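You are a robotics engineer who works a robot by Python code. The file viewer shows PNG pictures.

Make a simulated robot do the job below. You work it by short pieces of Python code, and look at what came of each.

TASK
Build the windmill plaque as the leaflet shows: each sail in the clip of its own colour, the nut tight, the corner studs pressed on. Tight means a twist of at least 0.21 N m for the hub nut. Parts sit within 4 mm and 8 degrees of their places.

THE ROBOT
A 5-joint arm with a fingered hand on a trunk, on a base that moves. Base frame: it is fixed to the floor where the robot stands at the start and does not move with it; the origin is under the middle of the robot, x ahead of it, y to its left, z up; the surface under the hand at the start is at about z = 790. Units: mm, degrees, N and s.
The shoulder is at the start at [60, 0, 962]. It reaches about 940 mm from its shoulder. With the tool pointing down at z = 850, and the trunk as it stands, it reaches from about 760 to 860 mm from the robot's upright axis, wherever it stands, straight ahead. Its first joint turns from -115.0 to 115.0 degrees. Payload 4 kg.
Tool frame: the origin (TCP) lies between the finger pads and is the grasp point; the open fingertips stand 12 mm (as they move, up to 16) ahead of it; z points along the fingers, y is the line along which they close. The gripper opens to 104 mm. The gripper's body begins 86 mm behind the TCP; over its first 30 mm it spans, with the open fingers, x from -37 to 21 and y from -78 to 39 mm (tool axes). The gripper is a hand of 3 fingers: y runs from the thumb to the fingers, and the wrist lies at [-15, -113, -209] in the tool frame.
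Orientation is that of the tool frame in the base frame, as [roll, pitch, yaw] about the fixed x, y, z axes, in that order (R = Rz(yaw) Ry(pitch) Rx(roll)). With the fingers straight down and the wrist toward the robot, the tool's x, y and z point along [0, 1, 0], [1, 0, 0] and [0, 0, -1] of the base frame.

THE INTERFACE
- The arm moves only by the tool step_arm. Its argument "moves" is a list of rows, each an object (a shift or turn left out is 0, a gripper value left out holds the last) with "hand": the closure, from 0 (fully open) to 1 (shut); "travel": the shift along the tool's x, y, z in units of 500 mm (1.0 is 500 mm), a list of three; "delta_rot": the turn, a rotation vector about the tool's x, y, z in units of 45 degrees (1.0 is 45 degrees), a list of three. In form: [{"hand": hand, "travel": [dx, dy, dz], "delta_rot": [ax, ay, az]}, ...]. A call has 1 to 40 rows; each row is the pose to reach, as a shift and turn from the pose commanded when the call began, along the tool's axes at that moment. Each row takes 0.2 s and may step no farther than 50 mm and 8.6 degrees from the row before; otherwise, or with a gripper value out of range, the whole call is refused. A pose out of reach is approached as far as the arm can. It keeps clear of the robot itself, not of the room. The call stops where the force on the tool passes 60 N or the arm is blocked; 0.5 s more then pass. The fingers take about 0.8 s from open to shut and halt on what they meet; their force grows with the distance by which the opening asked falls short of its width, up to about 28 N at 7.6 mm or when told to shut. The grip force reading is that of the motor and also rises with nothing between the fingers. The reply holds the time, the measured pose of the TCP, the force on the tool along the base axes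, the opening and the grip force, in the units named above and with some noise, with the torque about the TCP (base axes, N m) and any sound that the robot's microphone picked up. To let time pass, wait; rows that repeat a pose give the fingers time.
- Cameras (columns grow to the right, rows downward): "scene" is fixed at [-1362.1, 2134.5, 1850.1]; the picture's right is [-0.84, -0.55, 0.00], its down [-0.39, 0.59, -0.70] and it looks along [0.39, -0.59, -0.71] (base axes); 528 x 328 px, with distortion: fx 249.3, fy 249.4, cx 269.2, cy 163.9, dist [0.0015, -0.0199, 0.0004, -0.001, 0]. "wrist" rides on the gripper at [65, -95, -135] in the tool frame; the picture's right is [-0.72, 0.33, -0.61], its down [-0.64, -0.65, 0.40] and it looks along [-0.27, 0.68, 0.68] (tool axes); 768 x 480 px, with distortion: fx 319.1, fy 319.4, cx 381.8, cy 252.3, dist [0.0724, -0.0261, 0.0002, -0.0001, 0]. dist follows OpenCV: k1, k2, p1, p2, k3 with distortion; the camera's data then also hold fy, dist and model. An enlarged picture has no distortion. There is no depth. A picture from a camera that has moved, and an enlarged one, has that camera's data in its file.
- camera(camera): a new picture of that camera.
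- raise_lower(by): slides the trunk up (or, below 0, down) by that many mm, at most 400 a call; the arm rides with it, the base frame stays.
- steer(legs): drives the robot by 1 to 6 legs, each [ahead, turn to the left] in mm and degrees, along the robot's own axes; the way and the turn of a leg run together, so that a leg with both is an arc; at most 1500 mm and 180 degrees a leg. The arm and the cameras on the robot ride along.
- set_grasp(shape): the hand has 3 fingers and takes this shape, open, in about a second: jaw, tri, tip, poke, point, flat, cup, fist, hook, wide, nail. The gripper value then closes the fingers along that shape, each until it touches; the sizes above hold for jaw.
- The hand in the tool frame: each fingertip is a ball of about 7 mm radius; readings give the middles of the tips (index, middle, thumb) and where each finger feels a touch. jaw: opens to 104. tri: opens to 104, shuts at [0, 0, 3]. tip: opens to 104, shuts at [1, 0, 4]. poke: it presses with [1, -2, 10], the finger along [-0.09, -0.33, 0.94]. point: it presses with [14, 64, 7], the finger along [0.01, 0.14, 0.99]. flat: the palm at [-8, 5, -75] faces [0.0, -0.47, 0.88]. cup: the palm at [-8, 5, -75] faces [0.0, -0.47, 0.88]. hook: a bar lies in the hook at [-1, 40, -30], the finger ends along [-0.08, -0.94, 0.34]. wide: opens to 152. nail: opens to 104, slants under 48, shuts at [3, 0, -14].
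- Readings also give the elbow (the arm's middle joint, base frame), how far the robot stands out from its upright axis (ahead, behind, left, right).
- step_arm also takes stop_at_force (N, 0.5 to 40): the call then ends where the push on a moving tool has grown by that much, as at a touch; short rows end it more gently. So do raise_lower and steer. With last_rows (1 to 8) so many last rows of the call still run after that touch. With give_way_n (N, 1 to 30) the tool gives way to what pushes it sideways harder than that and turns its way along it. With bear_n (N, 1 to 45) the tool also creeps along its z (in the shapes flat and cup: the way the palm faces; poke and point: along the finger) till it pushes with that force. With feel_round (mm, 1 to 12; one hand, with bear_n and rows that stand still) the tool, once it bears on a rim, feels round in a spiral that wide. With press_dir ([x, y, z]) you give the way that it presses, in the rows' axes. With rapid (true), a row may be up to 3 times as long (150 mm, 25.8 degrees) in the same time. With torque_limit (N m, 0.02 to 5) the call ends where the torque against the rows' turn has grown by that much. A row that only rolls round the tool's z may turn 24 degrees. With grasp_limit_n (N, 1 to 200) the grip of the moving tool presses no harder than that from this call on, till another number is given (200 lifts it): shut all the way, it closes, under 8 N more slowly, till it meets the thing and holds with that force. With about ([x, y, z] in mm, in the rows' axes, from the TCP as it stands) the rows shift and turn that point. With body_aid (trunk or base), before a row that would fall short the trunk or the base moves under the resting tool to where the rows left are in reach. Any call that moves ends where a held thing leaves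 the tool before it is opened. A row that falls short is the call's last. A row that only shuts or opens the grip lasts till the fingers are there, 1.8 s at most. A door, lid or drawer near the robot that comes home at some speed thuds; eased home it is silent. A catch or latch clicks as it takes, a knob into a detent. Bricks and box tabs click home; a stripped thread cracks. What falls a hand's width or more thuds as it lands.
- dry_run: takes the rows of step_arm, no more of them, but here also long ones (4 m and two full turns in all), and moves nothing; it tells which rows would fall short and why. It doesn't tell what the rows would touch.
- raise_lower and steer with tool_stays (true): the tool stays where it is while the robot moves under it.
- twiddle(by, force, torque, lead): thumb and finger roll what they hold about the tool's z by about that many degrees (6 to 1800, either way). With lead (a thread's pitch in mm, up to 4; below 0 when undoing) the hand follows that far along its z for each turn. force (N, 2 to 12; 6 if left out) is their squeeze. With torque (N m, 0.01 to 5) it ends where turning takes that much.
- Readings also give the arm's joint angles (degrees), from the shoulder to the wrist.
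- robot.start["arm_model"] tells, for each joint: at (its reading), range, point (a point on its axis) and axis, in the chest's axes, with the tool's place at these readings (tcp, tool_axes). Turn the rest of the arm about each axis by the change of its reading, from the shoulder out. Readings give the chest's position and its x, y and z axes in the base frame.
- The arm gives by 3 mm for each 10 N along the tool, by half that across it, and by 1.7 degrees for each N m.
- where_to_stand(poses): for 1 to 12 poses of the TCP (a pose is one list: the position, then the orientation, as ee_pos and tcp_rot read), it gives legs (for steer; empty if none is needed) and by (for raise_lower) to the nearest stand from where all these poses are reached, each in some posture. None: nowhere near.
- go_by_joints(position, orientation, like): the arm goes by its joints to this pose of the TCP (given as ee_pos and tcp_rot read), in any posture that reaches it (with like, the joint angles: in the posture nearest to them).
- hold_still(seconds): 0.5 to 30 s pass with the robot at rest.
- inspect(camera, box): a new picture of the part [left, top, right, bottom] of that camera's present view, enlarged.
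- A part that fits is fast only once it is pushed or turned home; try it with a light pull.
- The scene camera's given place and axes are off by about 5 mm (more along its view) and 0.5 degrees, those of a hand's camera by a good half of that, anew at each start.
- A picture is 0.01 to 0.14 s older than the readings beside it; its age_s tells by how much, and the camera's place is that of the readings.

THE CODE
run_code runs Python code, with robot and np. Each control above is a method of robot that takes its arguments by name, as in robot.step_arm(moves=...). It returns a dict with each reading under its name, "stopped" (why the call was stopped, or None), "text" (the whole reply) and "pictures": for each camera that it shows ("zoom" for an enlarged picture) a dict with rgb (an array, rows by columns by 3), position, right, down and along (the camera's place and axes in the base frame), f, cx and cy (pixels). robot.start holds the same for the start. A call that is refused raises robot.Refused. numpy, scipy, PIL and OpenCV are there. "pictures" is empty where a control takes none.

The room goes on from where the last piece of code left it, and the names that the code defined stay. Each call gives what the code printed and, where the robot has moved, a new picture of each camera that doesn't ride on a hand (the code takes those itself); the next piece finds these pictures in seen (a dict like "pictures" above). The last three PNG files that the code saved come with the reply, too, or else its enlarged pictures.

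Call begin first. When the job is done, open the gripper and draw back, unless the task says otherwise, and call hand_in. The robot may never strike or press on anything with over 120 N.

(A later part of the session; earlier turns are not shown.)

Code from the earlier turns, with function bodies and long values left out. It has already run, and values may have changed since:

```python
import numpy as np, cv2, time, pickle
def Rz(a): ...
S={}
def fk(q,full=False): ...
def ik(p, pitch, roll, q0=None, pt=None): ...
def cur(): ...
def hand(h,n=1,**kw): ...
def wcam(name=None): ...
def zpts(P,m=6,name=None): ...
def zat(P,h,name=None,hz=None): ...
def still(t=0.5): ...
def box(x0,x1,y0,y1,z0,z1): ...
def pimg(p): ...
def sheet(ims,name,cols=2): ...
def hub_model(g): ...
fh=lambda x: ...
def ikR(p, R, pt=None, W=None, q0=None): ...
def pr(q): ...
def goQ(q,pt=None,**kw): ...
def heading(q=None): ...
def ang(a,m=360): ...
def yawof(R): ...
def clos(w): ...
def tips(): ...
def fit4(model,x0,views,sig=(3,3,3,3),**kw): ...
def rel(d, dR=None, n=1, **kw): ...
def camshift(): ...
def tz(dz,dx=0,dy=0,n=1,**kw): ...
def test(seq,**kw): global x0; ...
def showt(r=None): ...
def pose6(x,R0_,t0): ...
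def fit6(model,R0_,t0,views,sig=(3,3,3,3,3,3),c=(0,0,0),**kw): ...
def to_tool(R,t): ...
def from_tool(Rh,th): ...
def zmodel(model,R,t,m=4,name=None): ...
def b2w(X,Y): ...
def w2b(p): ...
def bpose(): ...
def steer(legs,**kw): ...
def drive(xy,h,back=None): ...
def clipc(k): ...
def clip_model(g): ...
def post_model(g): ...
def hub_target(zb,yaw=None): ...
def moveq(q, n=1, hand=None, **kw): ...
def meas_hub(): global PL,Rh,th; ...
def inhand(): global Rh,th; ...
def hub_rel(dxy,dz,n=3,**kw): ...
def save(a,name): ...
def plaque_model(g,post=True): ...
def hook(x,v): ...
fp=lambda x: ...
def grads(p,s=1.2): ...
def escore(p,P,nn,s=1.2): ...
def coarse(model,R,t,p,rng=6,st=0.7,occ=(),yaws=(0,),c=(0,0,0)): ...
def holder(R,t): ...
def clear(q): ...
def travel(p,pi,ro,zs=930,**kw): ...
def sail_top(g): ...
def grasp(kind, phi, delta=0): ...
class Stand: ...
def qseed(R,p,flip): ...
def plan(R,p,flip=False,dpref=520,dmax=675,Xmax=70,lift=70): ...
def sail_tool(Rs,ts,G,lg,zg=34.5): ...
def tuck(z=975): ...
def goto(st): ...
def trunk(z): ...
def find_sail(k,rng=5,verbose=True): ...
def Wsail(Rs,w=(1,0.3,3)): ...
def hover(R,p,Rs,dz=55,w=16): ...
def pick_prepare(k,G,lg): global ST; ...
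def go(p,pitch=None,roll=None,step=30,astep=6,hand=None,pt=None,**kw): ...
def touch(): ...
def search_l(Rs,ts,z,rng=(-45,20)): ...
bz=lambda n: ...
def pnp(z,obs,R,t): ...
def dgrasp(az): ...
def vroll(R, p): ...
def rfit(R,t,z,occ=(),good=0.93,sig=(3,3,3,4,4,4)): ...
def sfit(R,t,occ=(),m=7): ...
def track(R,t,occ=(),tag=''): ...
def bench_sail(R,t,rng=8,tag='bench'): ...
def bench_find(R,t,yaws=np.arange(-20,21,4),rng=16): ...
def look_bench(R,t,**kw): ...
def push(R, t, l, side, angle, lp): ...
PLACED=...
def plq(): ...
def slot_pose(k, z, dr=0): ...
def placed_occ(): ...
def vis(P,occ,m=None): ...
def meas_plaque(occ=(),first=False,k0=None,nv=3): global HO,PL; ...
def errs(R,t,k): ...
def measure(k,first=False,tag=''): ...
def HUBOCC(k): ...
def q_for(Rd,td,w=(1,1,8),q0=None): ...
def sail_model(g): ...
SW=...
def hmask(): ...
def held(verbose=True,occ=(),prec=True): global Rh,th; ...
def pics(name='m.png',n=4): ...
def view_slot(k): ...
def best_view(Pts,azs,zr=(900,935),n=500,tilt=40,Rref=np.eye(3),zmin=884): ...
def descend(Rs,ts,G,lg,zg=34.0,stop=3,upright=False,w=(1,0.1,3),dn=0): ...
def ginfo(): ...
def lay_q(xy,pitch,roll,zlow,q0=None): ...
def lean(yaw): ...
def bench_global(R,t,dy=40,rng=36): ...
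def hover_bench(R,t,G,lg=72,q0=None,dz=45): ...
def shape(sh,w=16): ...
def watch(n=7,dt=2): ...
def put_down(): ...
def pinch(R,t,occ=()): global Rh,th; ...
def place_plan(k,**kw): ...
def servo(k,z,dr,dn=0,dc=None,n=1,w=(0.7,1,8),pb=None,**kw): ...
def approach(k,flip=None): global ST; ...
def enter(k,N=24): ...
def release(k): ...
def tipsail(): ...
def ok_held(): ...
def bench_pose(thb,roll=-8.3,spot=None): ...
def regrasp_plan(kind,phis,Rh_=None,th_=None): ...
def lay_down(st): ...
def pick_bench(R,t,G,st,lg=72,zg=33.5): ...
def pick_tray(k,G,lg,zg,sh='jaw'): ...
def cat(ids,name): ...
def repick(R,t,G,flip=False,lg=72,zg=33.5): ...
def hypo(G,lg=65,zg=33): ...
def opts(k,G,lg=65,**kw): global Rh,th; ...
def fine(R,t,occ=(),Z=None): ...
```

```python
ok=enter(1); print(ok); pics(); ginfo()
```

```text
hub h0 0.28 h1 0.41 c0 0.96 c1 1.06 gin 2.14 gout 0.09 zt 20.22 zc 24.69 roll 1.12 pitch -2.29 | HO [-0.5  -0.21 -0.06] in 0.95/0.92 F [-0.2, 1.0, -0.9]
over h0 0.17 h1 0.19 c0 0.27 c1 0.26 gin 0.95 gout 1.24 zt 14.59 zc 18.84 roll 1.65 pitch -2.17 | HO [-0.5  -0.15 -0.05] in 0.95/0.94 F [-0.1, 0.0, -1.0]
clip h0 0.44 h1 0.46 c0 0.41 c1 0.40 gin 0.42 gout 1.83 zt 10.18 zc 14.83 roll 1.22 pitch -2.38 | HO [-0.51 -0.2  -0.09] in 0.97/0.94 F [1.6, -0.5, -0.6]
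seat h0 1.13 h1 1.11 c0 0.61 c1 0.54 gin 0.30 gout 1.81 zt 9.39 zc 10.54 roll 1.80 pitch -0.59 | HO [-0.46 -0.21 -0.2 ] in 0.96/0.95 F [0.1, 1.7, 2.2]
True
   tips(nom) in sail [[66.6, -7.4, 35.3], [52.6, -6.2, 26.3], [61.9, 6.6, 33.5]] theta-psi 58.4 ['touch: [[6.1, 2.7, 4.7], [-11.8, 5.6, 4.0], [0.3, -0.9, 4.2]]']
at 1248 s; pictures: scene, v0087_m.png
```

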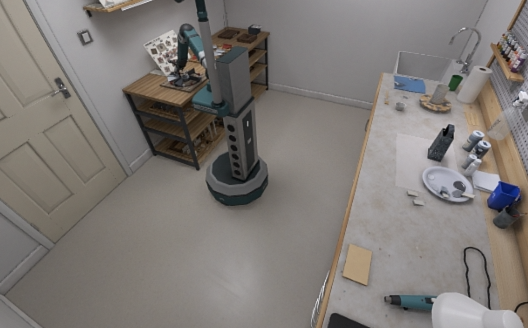

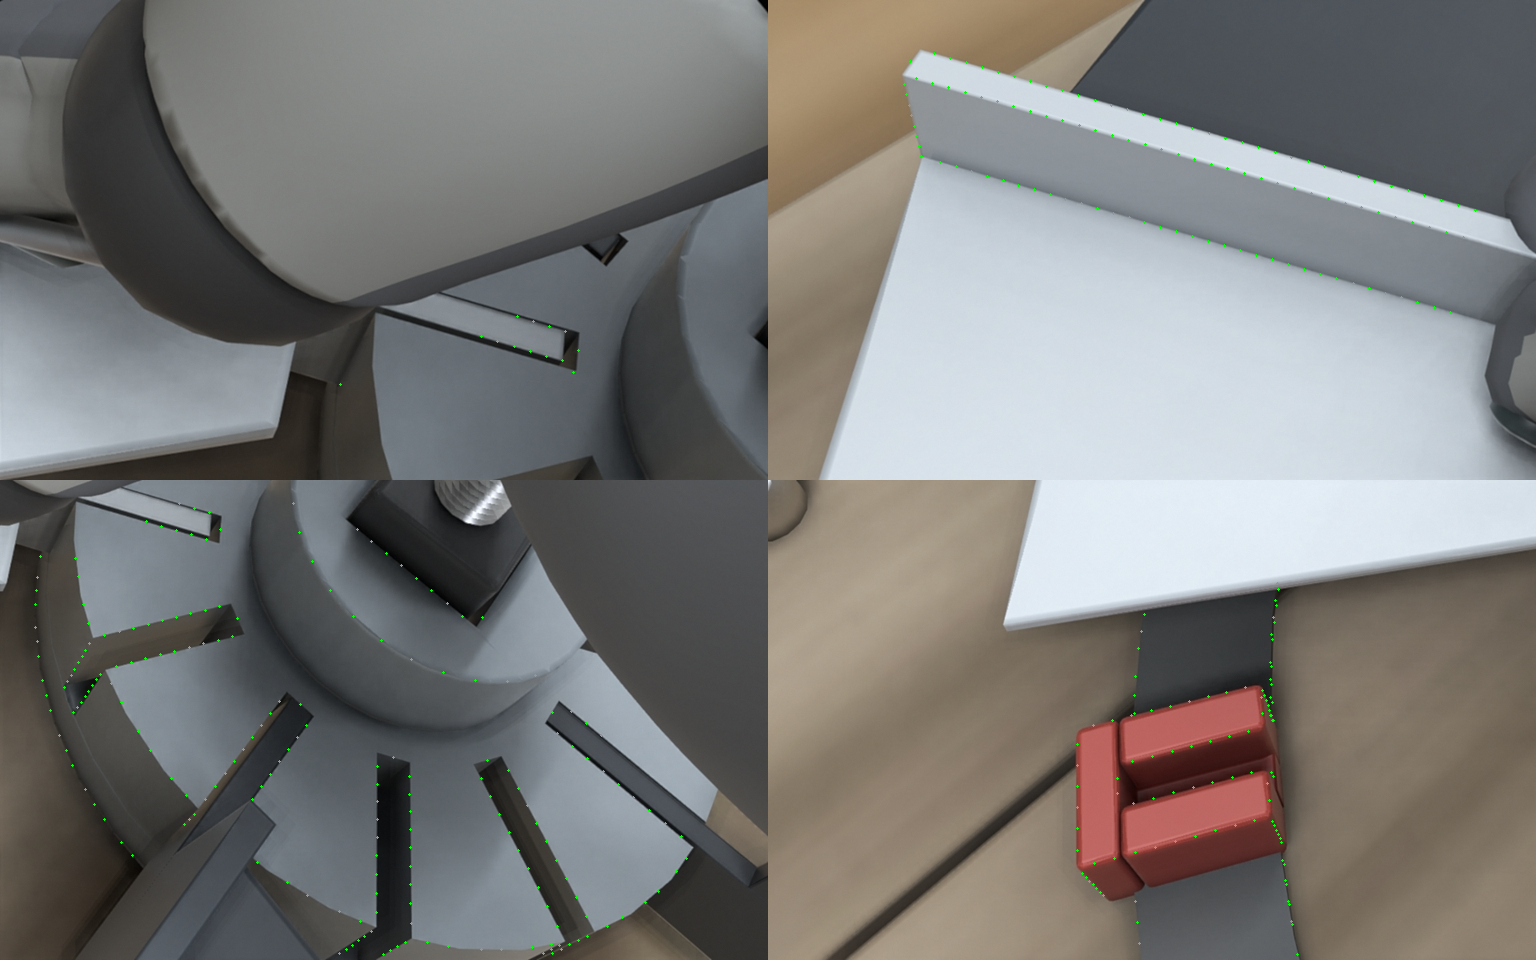

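```python
release(1)
```

```text
placed 1 h0 0.04 h1 0.13 c0 0.26 c1 0.31 gin 0.08 gout 2.28 zt 9.22 zc 9.37 roll -3.14 pitch -0.08 HO [-0.6  -0.49 -0.46 -0.09] 0.94 1.0 0.92
at 1252 s; pictures: scene, v0088_r.png
```

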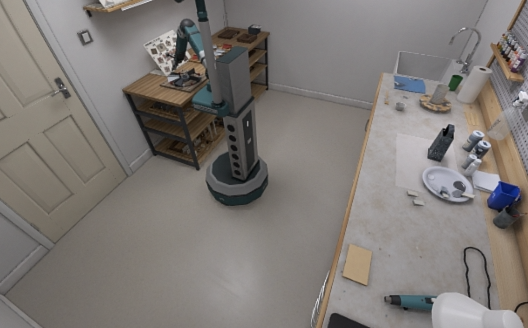

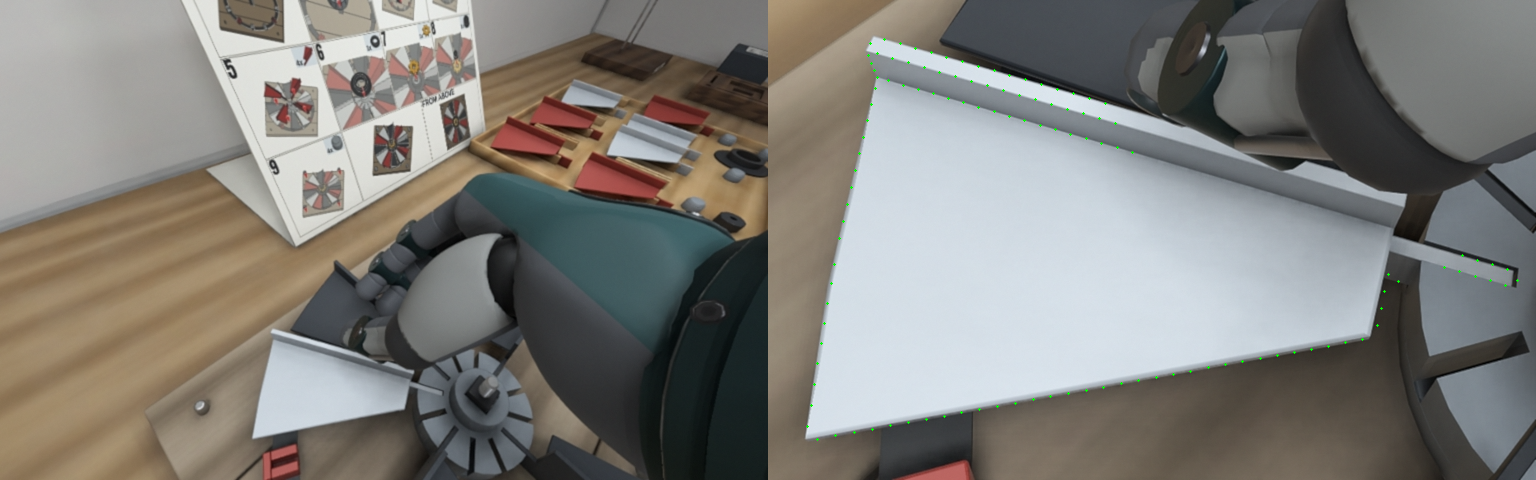

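```python
PLACED[1]=(PLACED[1][0],np.r_[PLACED[1][1][:2]+1.0*PLACED[1][0][:2,0],7.2])
im=pick_tray('F4',grasp('T',29,15),62,31.5); showt(); ok_held()
watch(3,2); ginfo(); ok_held()
print([(s,round(s.psi),s.d,s.q.round()) if s else None for s in place_plan(7)])
sheet([wcam(),im],'p.png')
```

```text
Stand(b=[ 65. 535.] h=0.0 z=1110) -44.819436752907336 [44.82 76.71 38.78 30.65 57.2 ]
base [-88.4  528.8   10.25] bench frame [  6.64 536.1 ]
  in [ 65.85 536.52]
err [-0.01  0.14 -0.  ]
F4 [650.9  113.68 796.42] [-2.34 -0.04 11.33] 0.99 0.016 213
down: tips [[67.7, -15.4, 26.7], [52.6, -12.9, 18.9], [61.5, 13.7, 34.5]] [ 0.01 -0.08  0.  ] False [0.1, 0.1, 0.5] []
down moved [ 0.47 -0.02  0.62] rpy [-2.43  0.17 11.31] in 0.99 tips [[67.2, -15.3, 26.0], [52.1, -12.9, 18.2], [61.0, 13.7, 33.9]] w 14.2 0.1
pinched moved [ 0.18 -1.24  1.26] rpy [ 2.69 -0.31 11.39] in 0.99 tips [[65.2, -7.1, 32.6], [51.5, -10.8, 20.7], [62.4, 8.0, 32.5]] w 9.7 10.2
['touch: [[4.6, 2.9, 3.1], [-15.4, 12.0, 11.0], [-2.0, -3.6, 5.6]]']
   tips(nom) in sail [[66.4, -6.6, 30.8], [51.8, -4.9, 23.2], [60.6, 6.9, 32.3]] theta-psi 48.9 ['touch: [[4.6, 2.9, 3.1], [-15.4, 12.0, 11.0], [-2.0, -3.6, 5.6]]']
None
held: shift [-0.02  0.03 -1.38] turn [ 1.72 -1.5  -1.42] rpy [ 4.44 -1.71  9.89] in 0.97 w 6.2 7.4 F [0.1, 0.1, -0.2]
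   tips(nom) in sail [[66.9, -6.2, 32.4], [52.1, -5.1, 25.1], [60.8, 7.2, 33.6]] theta-psi 50.6 ['touch: [[5.8, 2.9, 3.2], [-10.7, 5.2, 5.1], [-1.2, -1.2, 2.9]]']
t 1278.0 pos [709.6, 124.7, 850.6] rot [-163.0, -28.0, 3.0] F [0.1, 0.1, -0.2] T [0.03, 0.03, -0.01] w 6.2 gf 7.4 q [44.9, 74.5, 40.3, 31.2, 57.3] base [-31.4, 542.8, 10.3] chestz 1110.9 STOP: None
    touch: [[5.8, 2.9, 3.2], [-10.7, 5.2, 5.1], [-1.2, -1.2, 2.9]] | joints allow a turn about the tool's z of: [0.0, 0.0]
    tips [[6.2, 7.4, 1.3], [-10.9, 10.4, 3.7], [1.5, -5.5, 1.2]]
   [ 0.17  0.74 -1.3 ] 0.96 6.8 7.3 [[6.1, 7.5, 1.8], [-10.9, 10.4, 3.7], [1.5, -5.5, 1.2]]
   [ 0.2   0.77 -1.3 ] 0.96 6.8 7.4 [[6.1, 7.5, 1.8], [-10.9, 10.4, 3.7], [1.5, -5.5, 1.2]]
   [ 0.2   0.76 -1.3 ] 0.96 6.8 7.4 [[6.1, 7.5, 1.8], [-10.9, 10.4, 3.7], [1.5, -5.5, 1.2]]
   tips(nom) in sail [[67.1, -5.9, 32.5], [52.3, -5.1, 25.0], [60.6, 7.4, 33.6]] theta-psi 48.7 ['touch: [[5.5, 2.6, 3.0], [-10.8, 3.9, 5.1], [-1.1, -1.0, 2.7]]']
[None, (Stand(b=[ 17. 852.] h=0.0 z=1110), -17, np.int64(575), array([  17.,   54.,   81.,   83., -128.]))]
at 1284 s; pictures: scene, v0089_p.png
```

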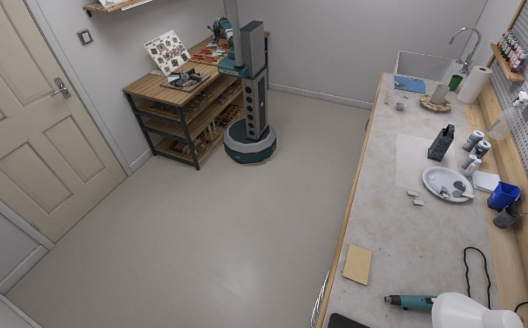

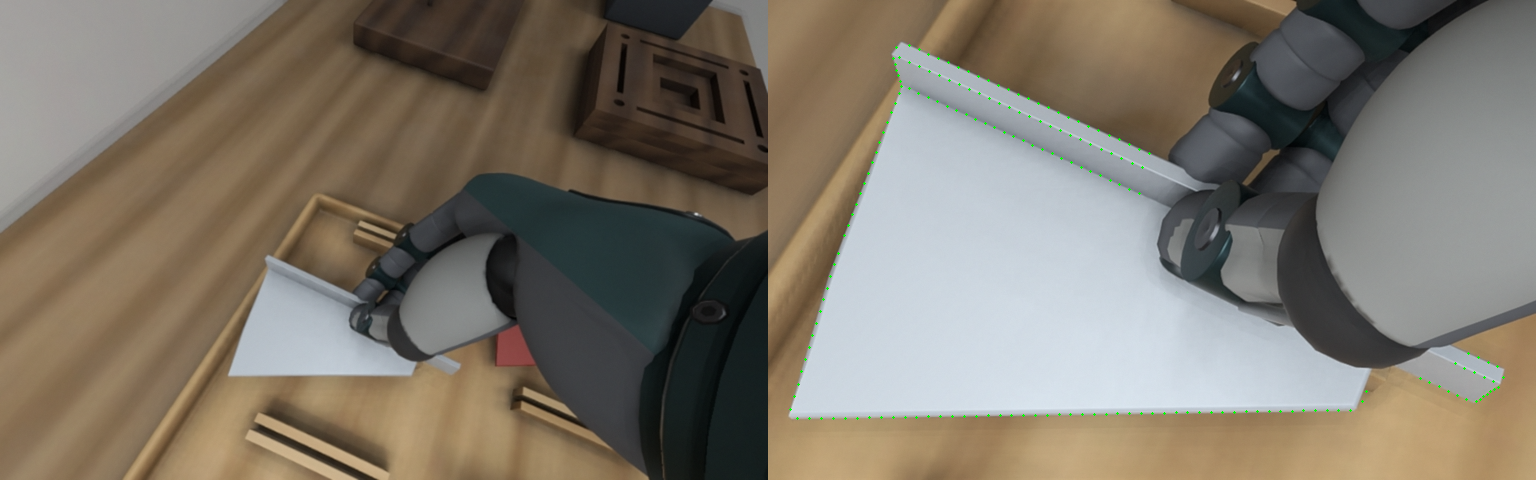

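```python
approach(7,1); pics(); ginfo()
```

```text
Stand(b=[ 17. 852.] h=0.0 z=1110) -17.2 [  17.15   54.32   80.58   82.66 -127.86]
base [-130.1   846.9     8.55] bench frame [ 21.93 856.55]
held: shift [ 1.48  0.86 -1.63] turn [4.06 1.83 2.02] rpy [8.8  0.65 9.15] in 0.94 w 1.9 7.7 F [0.0, -0.9, 0.0]
held: shift [ 0.21  0.31 -0.24] turn [ 0.32 -0.2   1.07] rpy [   2.3    -3.53 -138.62] in 0.97 w 0.7 7.0 F [-0.4, 0.3, 0.2]
 h0 -1.46 h1 -1.13 c0 0.70 c1 0.99 gin 3.69 gout -2.30 zt 74.38 zc 82.77 roll 2.26 pitch -4.29 | HO [-0.43 -0.35  0.07] in 0.94/0.94 F [-0.4, 0.3, 0.2]
ik err [ 5.02 -2.41  0.05]
   tips(nom) in sail [[65.1, -6.1, 34.5], [50.5, -5.1, 26.7], [59.5, 7.5, 34.5]] theta-psi 54.7 ['touch: [[5.7, 3.7, 4.3], [-11.2, 4.2, 5.3], [-0.2, -1.2, 2.6]]']
Stand(b=[ 17. 903.] h=0.0 z=1110) -23.4 [  23.34   60.36   69.38   91.71 -131.17]
base [-143.9   891.4     8.25] bench frame [ 16.23 902.79]
held: shift [-0.18  0.54 -0.57] turn [ 0.51  2.25 -0.32] rpy [   2.68   -2.04 -138.38] in 0.83 w 0.4 7.4 F [-0.1, -0.6, -0.3]
held: shift [-0.44  0.41 -0.22] turn [ 2.12 -0.54  1.21] rpy [   1.25   -0.42 -138.49] in 0.97 w 1.3 7.0 F [-0.6, 0.8, -0.5]
 h0 -0.13 h1 0.24 c0 2.18 c1 2.50 gin 1.44 gout -0.22 zt 79.27 zc 81.20 roll 1.21 pitch -0.99 | HO [-0.31 -0.3   0.03] in 0.94/0.94 F [-0.6, 0.8, -0.5]
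ik err [ 1.97 -1.19  0.03]
   tips(nom) in sail [[65.6, -6.5, 35.4], [51.1, -5.5, 27.3], [60.2, 7.3, 34.7]] theta-psi 56.4 ['touch: [[6.2, 2.8, 3.7], [-11.1, 4.2, 4.7], [-0.5, -1.5, 3.1]]']
 h0 -1.27 h1 -1.30 c0 -1.36 c1 -1.38 gin 4.05 gout -2.78 zt 42.97 zc 46.80 roll 1.45 pitch -1.96 | HO [-0.33 -0.23  0.02] in 0.95/0.95 F [-0.2, -0.3, 0.3]
 h0 0.55 h1 0.44 c0 0.03 c1 -0.06 gin 2.57 gout -1.27 zt 26.72 zc 31.09 roll 1.07 pitch -2.23 | HO [-0.3  -0.25  0.03] in 0.94/0.94 F [-0.6, -1.1, 0.0]
   tips(nom) in sail [[64.9, -6.6, 35.5], [50.5, -5.7, 27.4], [59.4, 7.1, 34.9]] theta-psi 55.7 ['touch: [[6.7, 3.0, 5.1], [-10.6, 3.5, 4.8], [-0.4, -1.0, 4.2]]']
at 1323 s; pictures: scene, v0090_m.png
```

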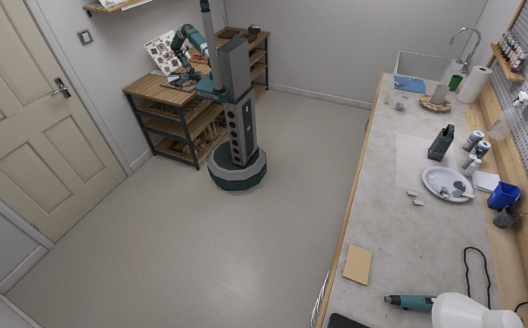

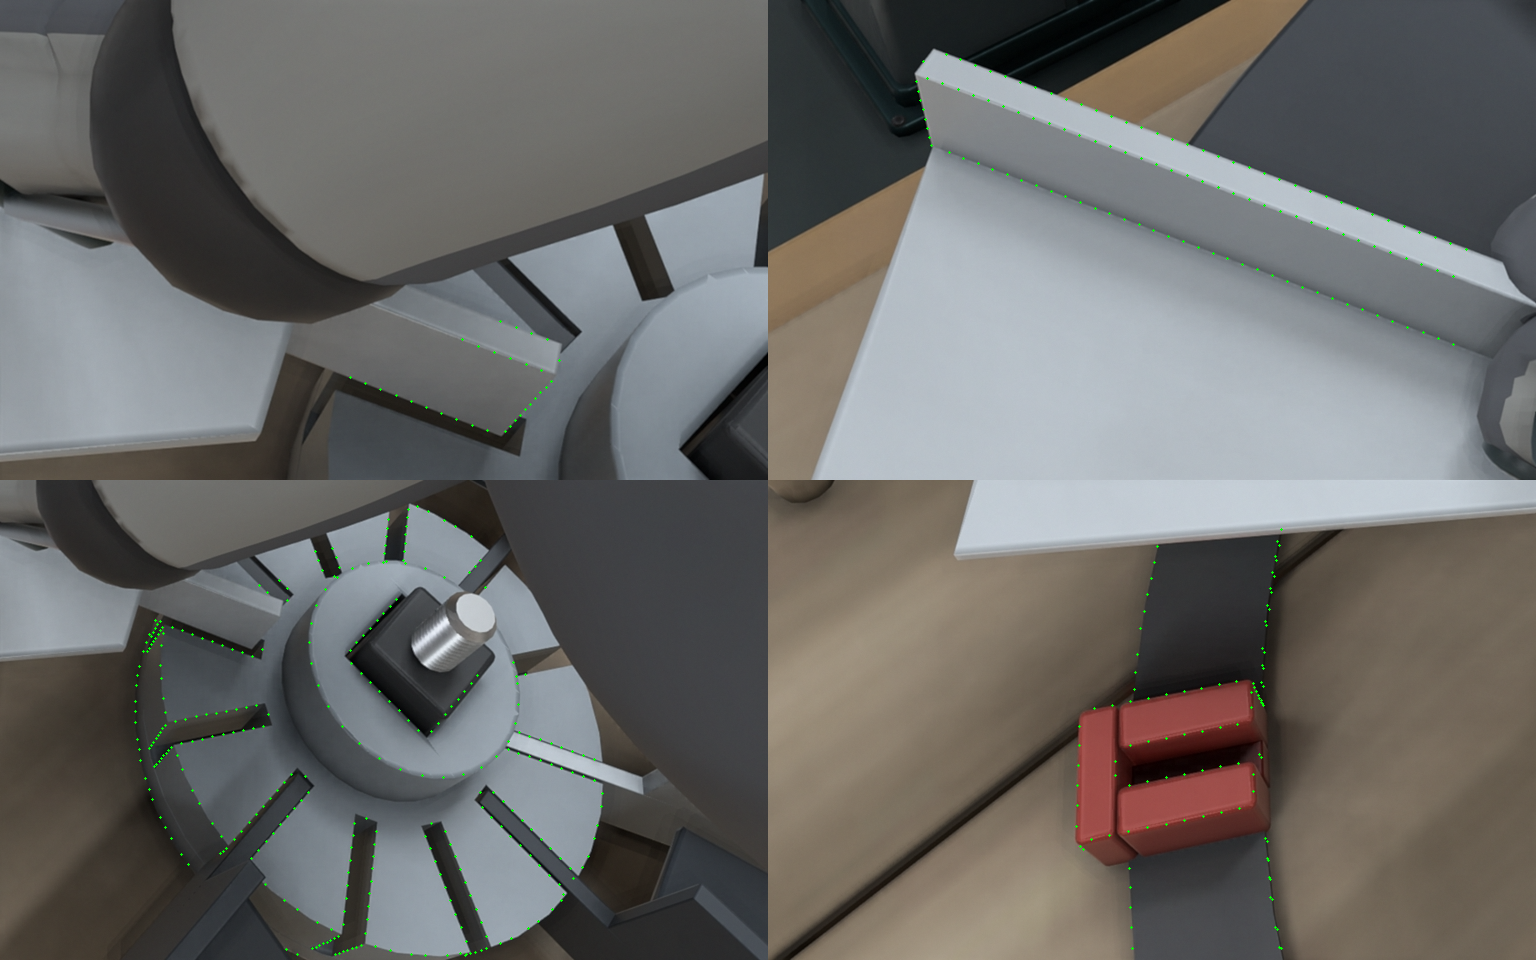

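```python
ok=enter(7); print(ok); pics(); ginfo()
if ok: release(7)
```

```text
hub h0 0.12 h1 0.23 c0 0.79 c1 0.88 gin 2.50 gout -1.05 zt 20.28 zc 26.77 roll 0.57 pitch -3.32 | HO [-0.26 -0.23 -0.01] in 0.94/0.93 F [-0.4, 0.5, -0.3]
over h0 0.17 h1 0.13 c0 -0.31 c1 -0.37 gin 1.10 gout 0.31 zt 11.43 zc 17.89 roll 3.99 pitch -3.31 | HO [-0.35 -0.15 -0.1 ] in 0.95/0.93 F [-0.5, -0.9, 0.2]
   (force stop)
clip h0 0.38 h1 0.53 c0 0.59 c1 0.64 gin -0.04 gout 1.36 zt 9.91 zc 14.96 roll 2.79 pitch -2.58 | HO [-0.35 -0.17 -0.29] in 0.96/0.93 F [0.1, -0.2, 0.9]
   (force stop)
seat h0 0.56 h1 0.77 c0 1.06 c1 1.17 gin 0.32 gout 1.01 zt 9.64 zc 13.81 roll 1.79 pitch -2.13 | HO [-0.37 -0.07 -0.29] in 0.96/0.93 F [0.4, -0.2, 0.5]
False
   tips(nom) in sail [[65.8, -7.4, 34.0], [51.3, -6.1, 26.1], [60.6, 6.4, 33.7]] theta-psi 56.8 ['touch: [[5.9, 2.8, 2.7], [-11.0, 4.0, 5.7], [0.6, -0.8, 2.9]]']
at 1329 s; pictures: scene, v0091_m.png
```

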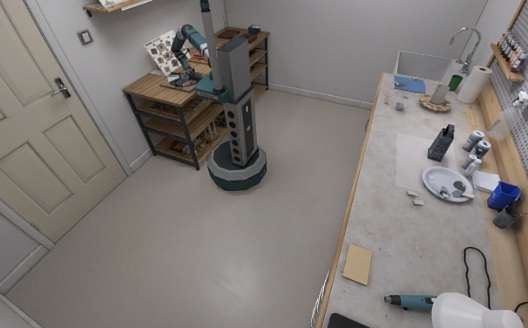

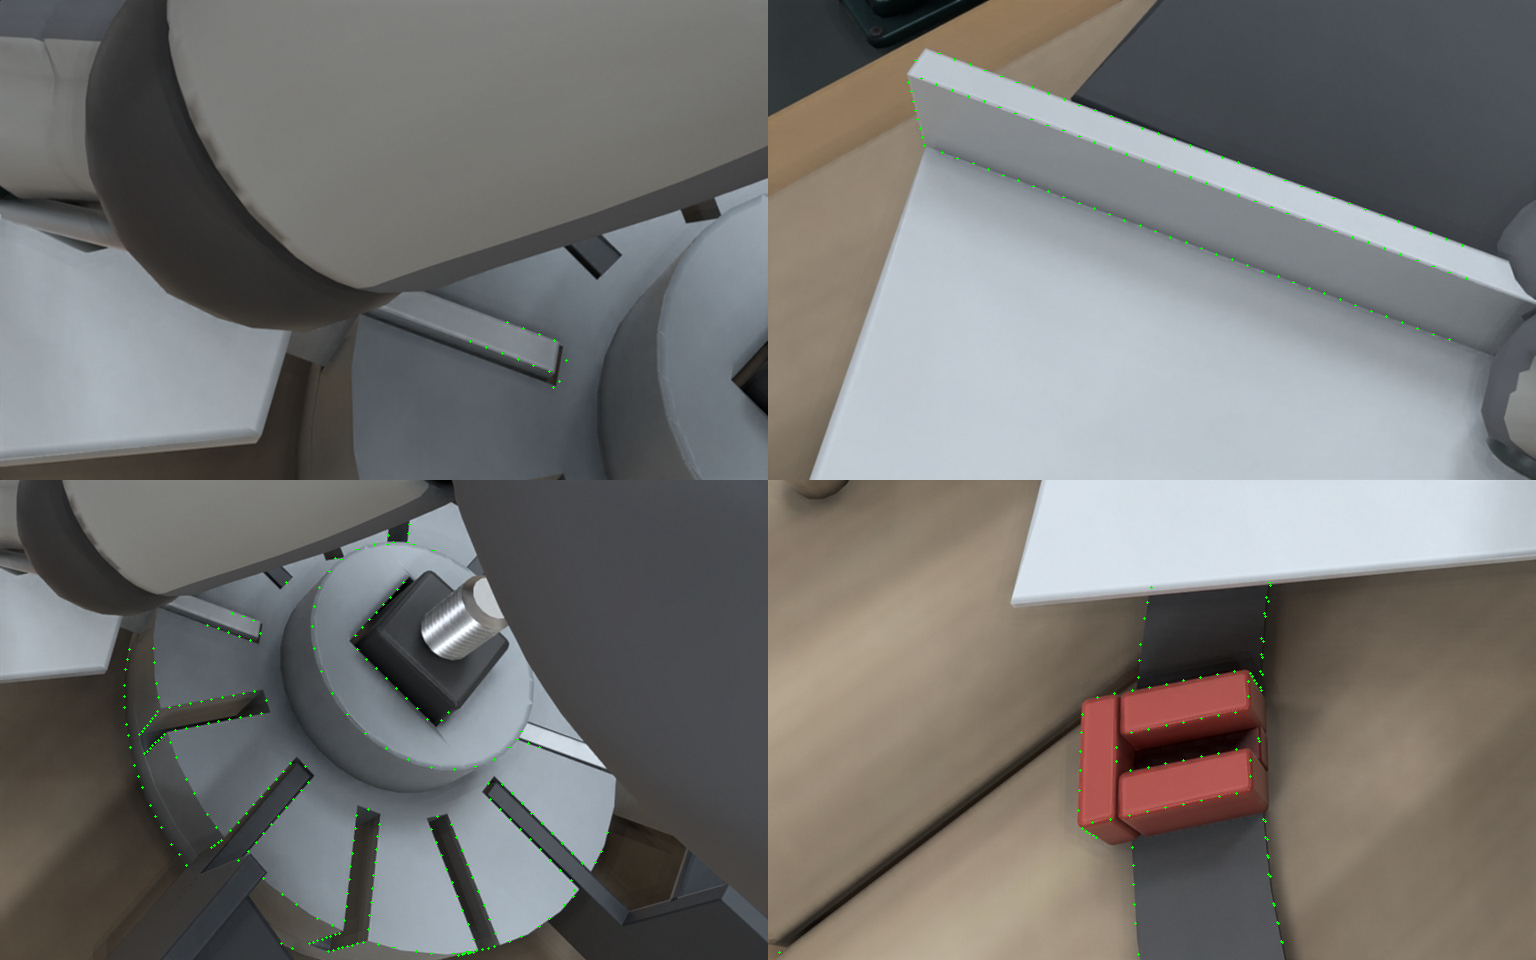

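```python
for rep in range(2):
    r=servo(7,6.5,0,dn=0.2,dc=0.2,n=6,stop_at_force=4,pb=0); print(r['stopped'],r['contact_force']); R,t,e=measure(7)
    if e['zc']<11: break
pics(); ginfo()
```

```text
(force stop)
stopped in row 5: the force on the tool changed by as much as was asked; the commanded pose now lies on the row's line, as far along as the tool got [-1.5, -2.6, 1.1]
 h0 0.67 h1 0.85 c0 1.11 c1 1.25 gin 0.30 gout 1.41 zt 9.97 zc 13.58 roll 2.13 pitch -1.85 | HO [-0.21  0.46 -0.03] in 0.96/0.86 F [-1.5, -2.6, 1.1]
   (force stop)
stopped in row 3: the force on the tool changed by as much as was asked; the commanded pose now lies on the row's line, as far along as the tool got [-1.3, -2.8, 2.1]
 h0 0.24 h1 0.37 c0 0.53 c1 0.67 gin 1.64 gout 0.29 zt 9.00 zc 12.86 roll 2.64 pitch -1.97 | HO [-0.12  0.73  0.12] in 0.97/0.94 F [-1.3, -2.8, 2.1]
   tips(nom) in sail [[65.2, -6.7, 35.5], [50.6, -5.4, 27.7], [60.0, 7.1, 35.2]] theta-psi 57.2 ['touch: [[6.2, 3.0, 2.7], [-11.7, 3.6, 5.4], [1.1, 0.3, 3.4]]']
at 1331 s; pictures: scene, v0092_m.png
```

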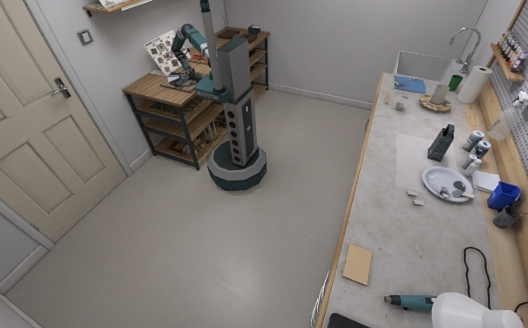

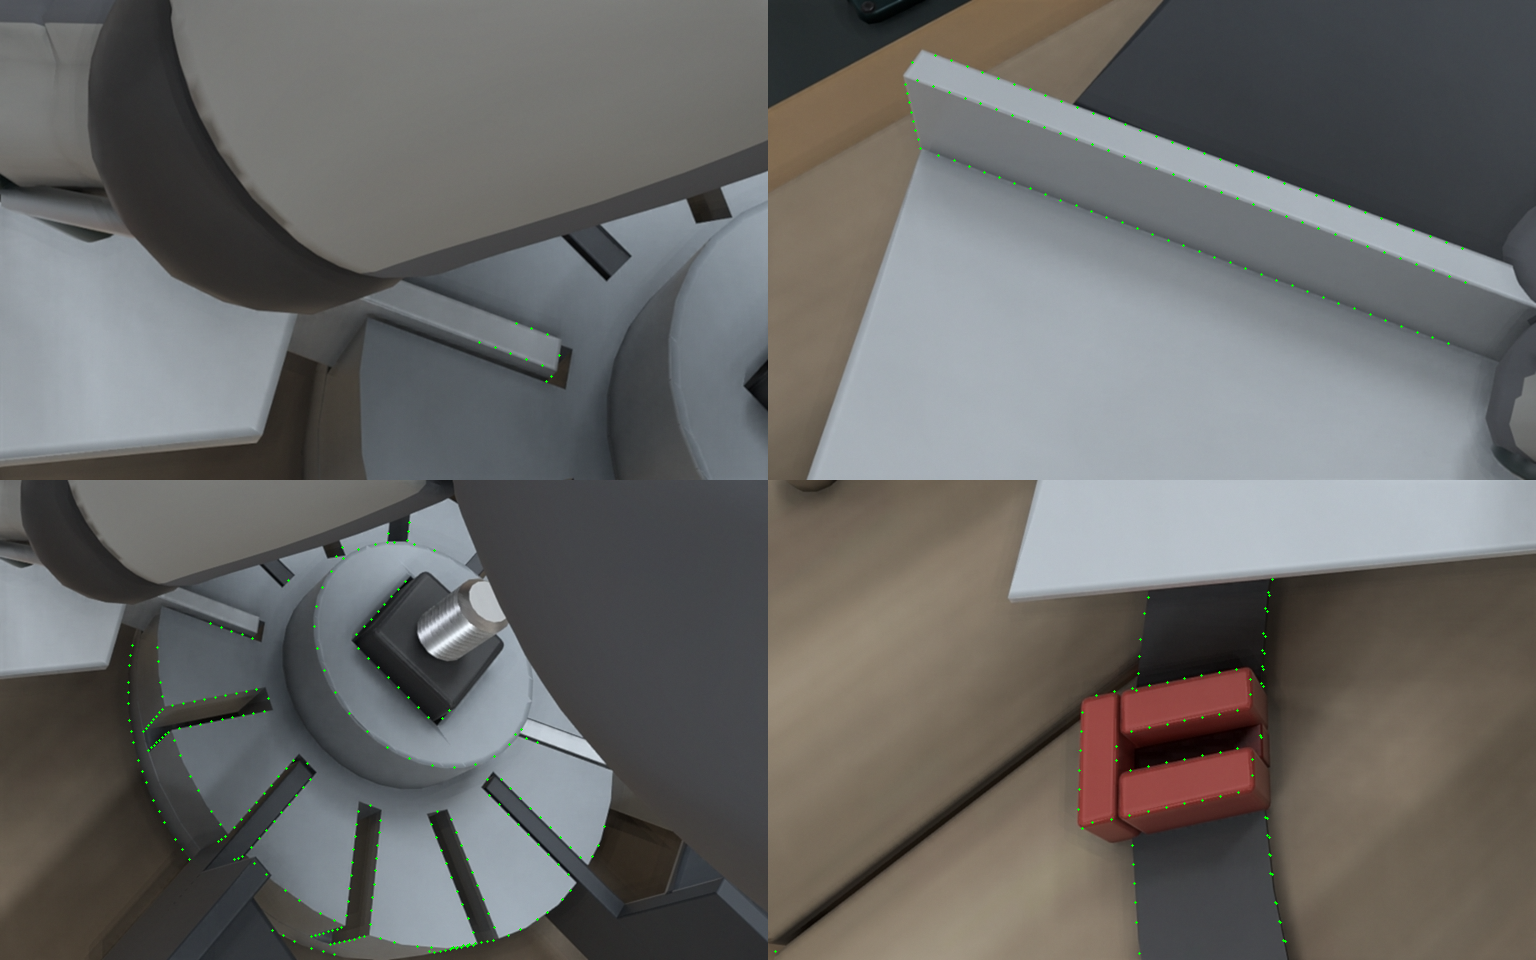

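```python
release(7)
```

```text
placed 7 h0 -0.94 h1 -0.70 c0 -0.04 c1 0.18 gin -0.91 gout 2.87 zt 11.66 zc 9.34 roll -4.23 pitch 1.19 HO [-0.02  0.69 -0.46  0.04] 0.95 1.0 0.93
at 1335 s; pictures: scene, v0093_r.png
```

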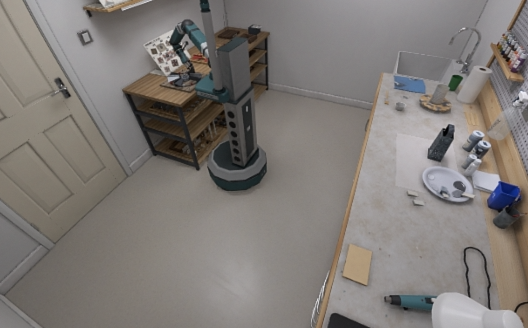

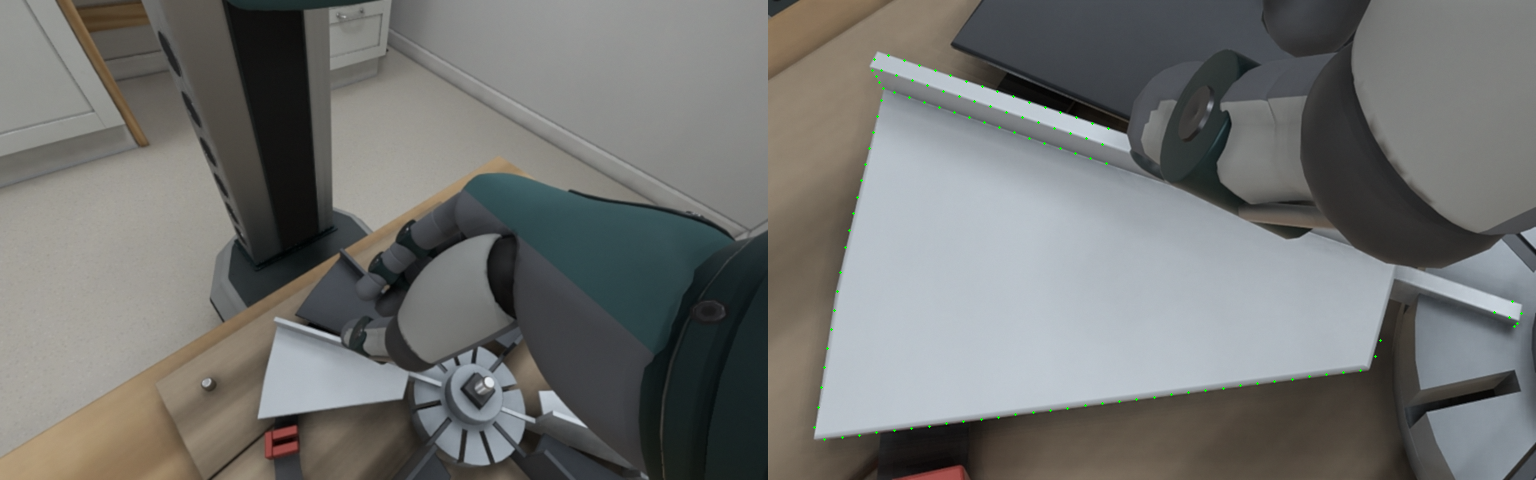

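```python
Rp,tp=plq(); Rk=Rp@Rz(210)
Pts=np.array([[20,0,26],[45,0,26],[45,0,5],[90,0,46],[138,0,5],[148,0,46]])@Rk.T+tp
vs=best_view(Pts,[-90,-130,170],zr=(915,950),n=900,tilt=45,Rref=Rk,zmin=892)
for v in vs: print(np.round(v[0]),np.round(v[1]),v[2].round(),round(v[3]),round(v[4]))
v=vs[0]; travel(v[2],v[3],v[4],zs=975); still()
ims=view_slot(7); sheet([wcam()]+ims+[zat(tp+[0,0,24],42,hz=5)],'v.png')
```

```text
-73.0 42.0 [343. 832. 941.] 145 -78
-116.0 35.0 [235. 908. 939.] 187 48
171.0 42.0 [492. 927. 945.] 186 122
slot 7 h0 -0.54 h1 -0.46 c0 -0.24 c1 -0.17 gin -0.93 gout 3.09 zt 12.87 zc 7.80 roll -4.21 pitch 2.59 HO [ 0.29  0.38 -0.46  0.  ] 0.98 0.99 0.92
at 1342 s; pictures: scene, v0094_v.png
```

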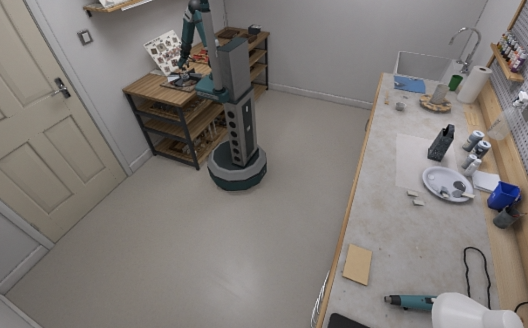

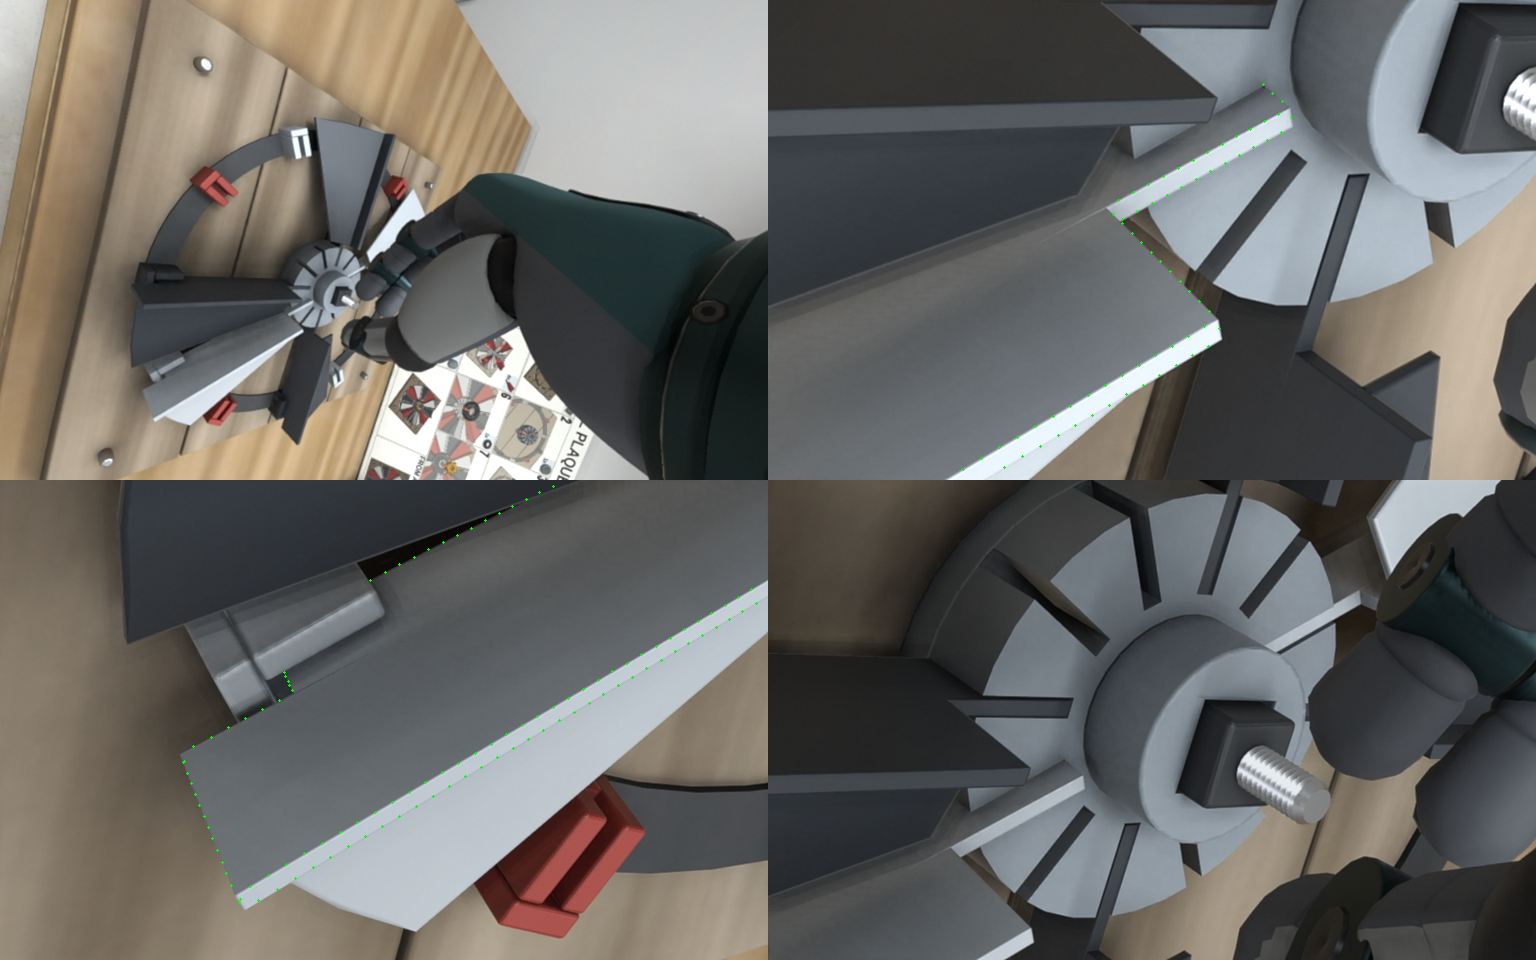

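```python
def press_sail(k,l,F=4,pitch=123,roll=0):
    Rp,tp=plq(); R,t=PLACED[k]; top=Rp@(R@[l,0,39]+t)+tp
    if abs(S['r']['width']-15)>3: hand(clos(16),2,grasp_limit_n=200)
    TH=np.array(S['r']['fingertips'][2]); q,ok=ik(top+[0,0,7+22],pitch,roll,pt=TH); assert ok,q
    P=fk(q)[0]; travel(P,pitch,roll,zs=935); still(); i=meas_plaque(k0=k); Rp,tp=plq(); top=Rp@(R@[l,0,39]+t)+tp
    TH=np.array(S['r']['fingertips'][2]); go(top+[0,0,7+4],pitch,roll,pt=TH,step=8,stop_at_force=2)
    z=zat(top,22,hz=10); TH=np.array(S['r']['fingertips'][2]); z0=tips()[2]
    r=go(top+[0,0,7-(R@[l,0,0]+t)[2]+7.0-3],pitch,roll,pt=TH,step=1.5,stop_at_force=F)
    print('press',k,'plaque',i['in'],'thumb',(Rp@R).T@(tips()[2]-top),'z over board',tips()[2][2]-7-tp[2],bool(r['stopped']),r['contact_force'],touch())
    z2=zat(top,22,hz=10); go(cur()[0]+[0,0,12],step=6); go(cur()[0]+[0,0,35]); return [z,z2]
ims=press_sail(7,34)
travel(vs[0][2],vs[0][3],vs[0][4],zs=945); still()
sheet(ims+view_slot(7),'v.png')
```

```text
press 7 plaque 0.9 thumb [-1.34 -1.1   5.76] z over board 49.06473690822179 True [0.4, 0.5, 0.9] ['touch: [-, -, [1.5, -17.9, 12.0]]']
slot 7 h0 -0.40 h1 -0.43 c0 -0.51 c1 -0.51 gin -0.69 gout 2.65 zt 7.58 zc 7.69 roll -3.28 pitch -0.06 HO [ 0.25  0.29 -0.46  0.1 ] 0.99 0.99 0.92
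at 1356 s; pictures: scene, v0095_v.png
```

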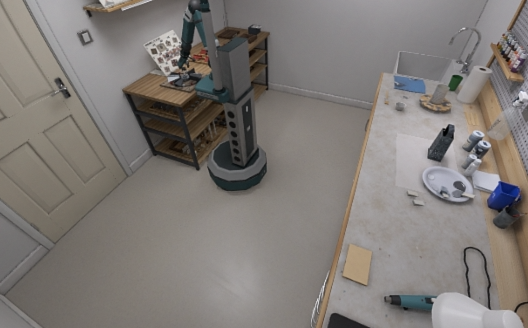

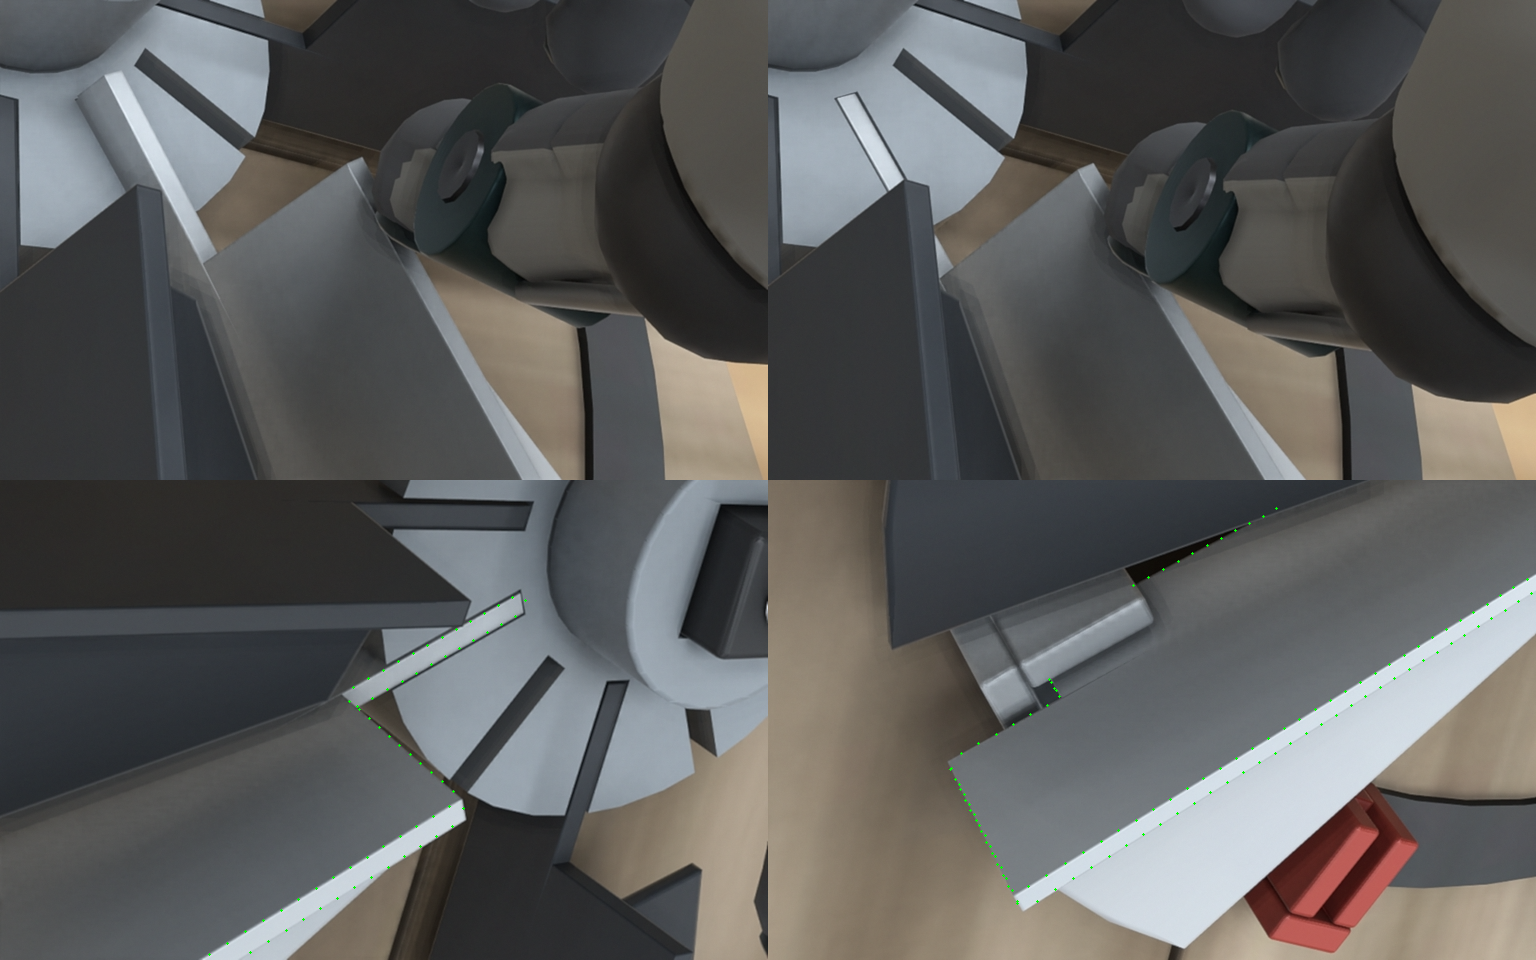

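```python
def press_sail(k,l,F=4,pitch=123,roll=0):
    Rp,tp=plq(); R,t=PLACED[k]; top=Rp@(R@[l,0,39]+t)+tp; RT=10
    if abs(S['r']['width']-15)>3: hand(clos(16),2,grasp_limit_n=200)
    TH=np.array(S['r']['fingertips'][2]); q,ok=ik(top+[0,0,RT+22],pitch,roll,pt=TH); assert ok,q
    P=fk(q)[0]; travel(P,pitch,roll,zs=935); still(); i=meas_plaque(k0=k); Rp,tp=plq(); top=Rp@(R@[l,0,39]+t)+tp
    TH=np.array(S['r']['fingertips'][2]); go(top+[0,0,RT+6],pitch,roll,pt=TH,step=8,stop_at_force=2)
    z=zat(top,22,hz=10); TH=np.array(S['r']['fingertips'][2]); z0=tips()[2]
    r=go(np.r_[top[:2],tp[2]+46+RT-3],pitch,roll,pt=TH,step=1.5,stop_at_force=F)
    print('press',k,'plaque',i['in'],'thumb',(Rp@R).T@(tips()[2]-top),'z over board',round(tips()[2][2]-RT-tp[2],1),bool(r['stopped']),r['contact_force'],touch())
    z2=zat(top,22,hz=10); go(cur()[0]+[0,0,12],step=6); go(cur()[0]+[0,0,35]); return [z,z2]
def look_behind(k,az=-90):
    Rp,tp=plq(); Rk=Rp@Rz(30*k)
    Pts=np.array([[20,0,26],[45,0,26],[45,0,5],[90,0,46],[138,0,5],[148,0,46]])@Rk.T+tp
    v=best_view(Pts,[az],zr=(915,950),n=900,tilt=42,Rref=Rk,zmin=892)[0]; print('view',round(v[0]),round(v[1]))
    travel(v[2],v[3],v[4],zs=965); still(); return view_slot(k)
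ims=press_sail(1,62)
sheet(ims+look_behind(1),'v.png')
```

```text
press 1 plaque 0.92 thumb [-0.1   1.82  9.15] z over board 45.3 True [0.5, 1.0, 2.0] ['touch: [-, -, [-0.1, -17.2, 12.1]]']
view -90 21
slot 1 h0 -0.50 h1 -0.54 c0 0.23 c1 0.24 gin 0.51 gout 1.05 zt 7.63 zc 7.67 roll -3.35 pitch -0.02 HO [-0.26  0.53 -0.46  0.19] 0.96 0.98 0.92
at 1372 s; pictures: scene, v0096_v.png
```

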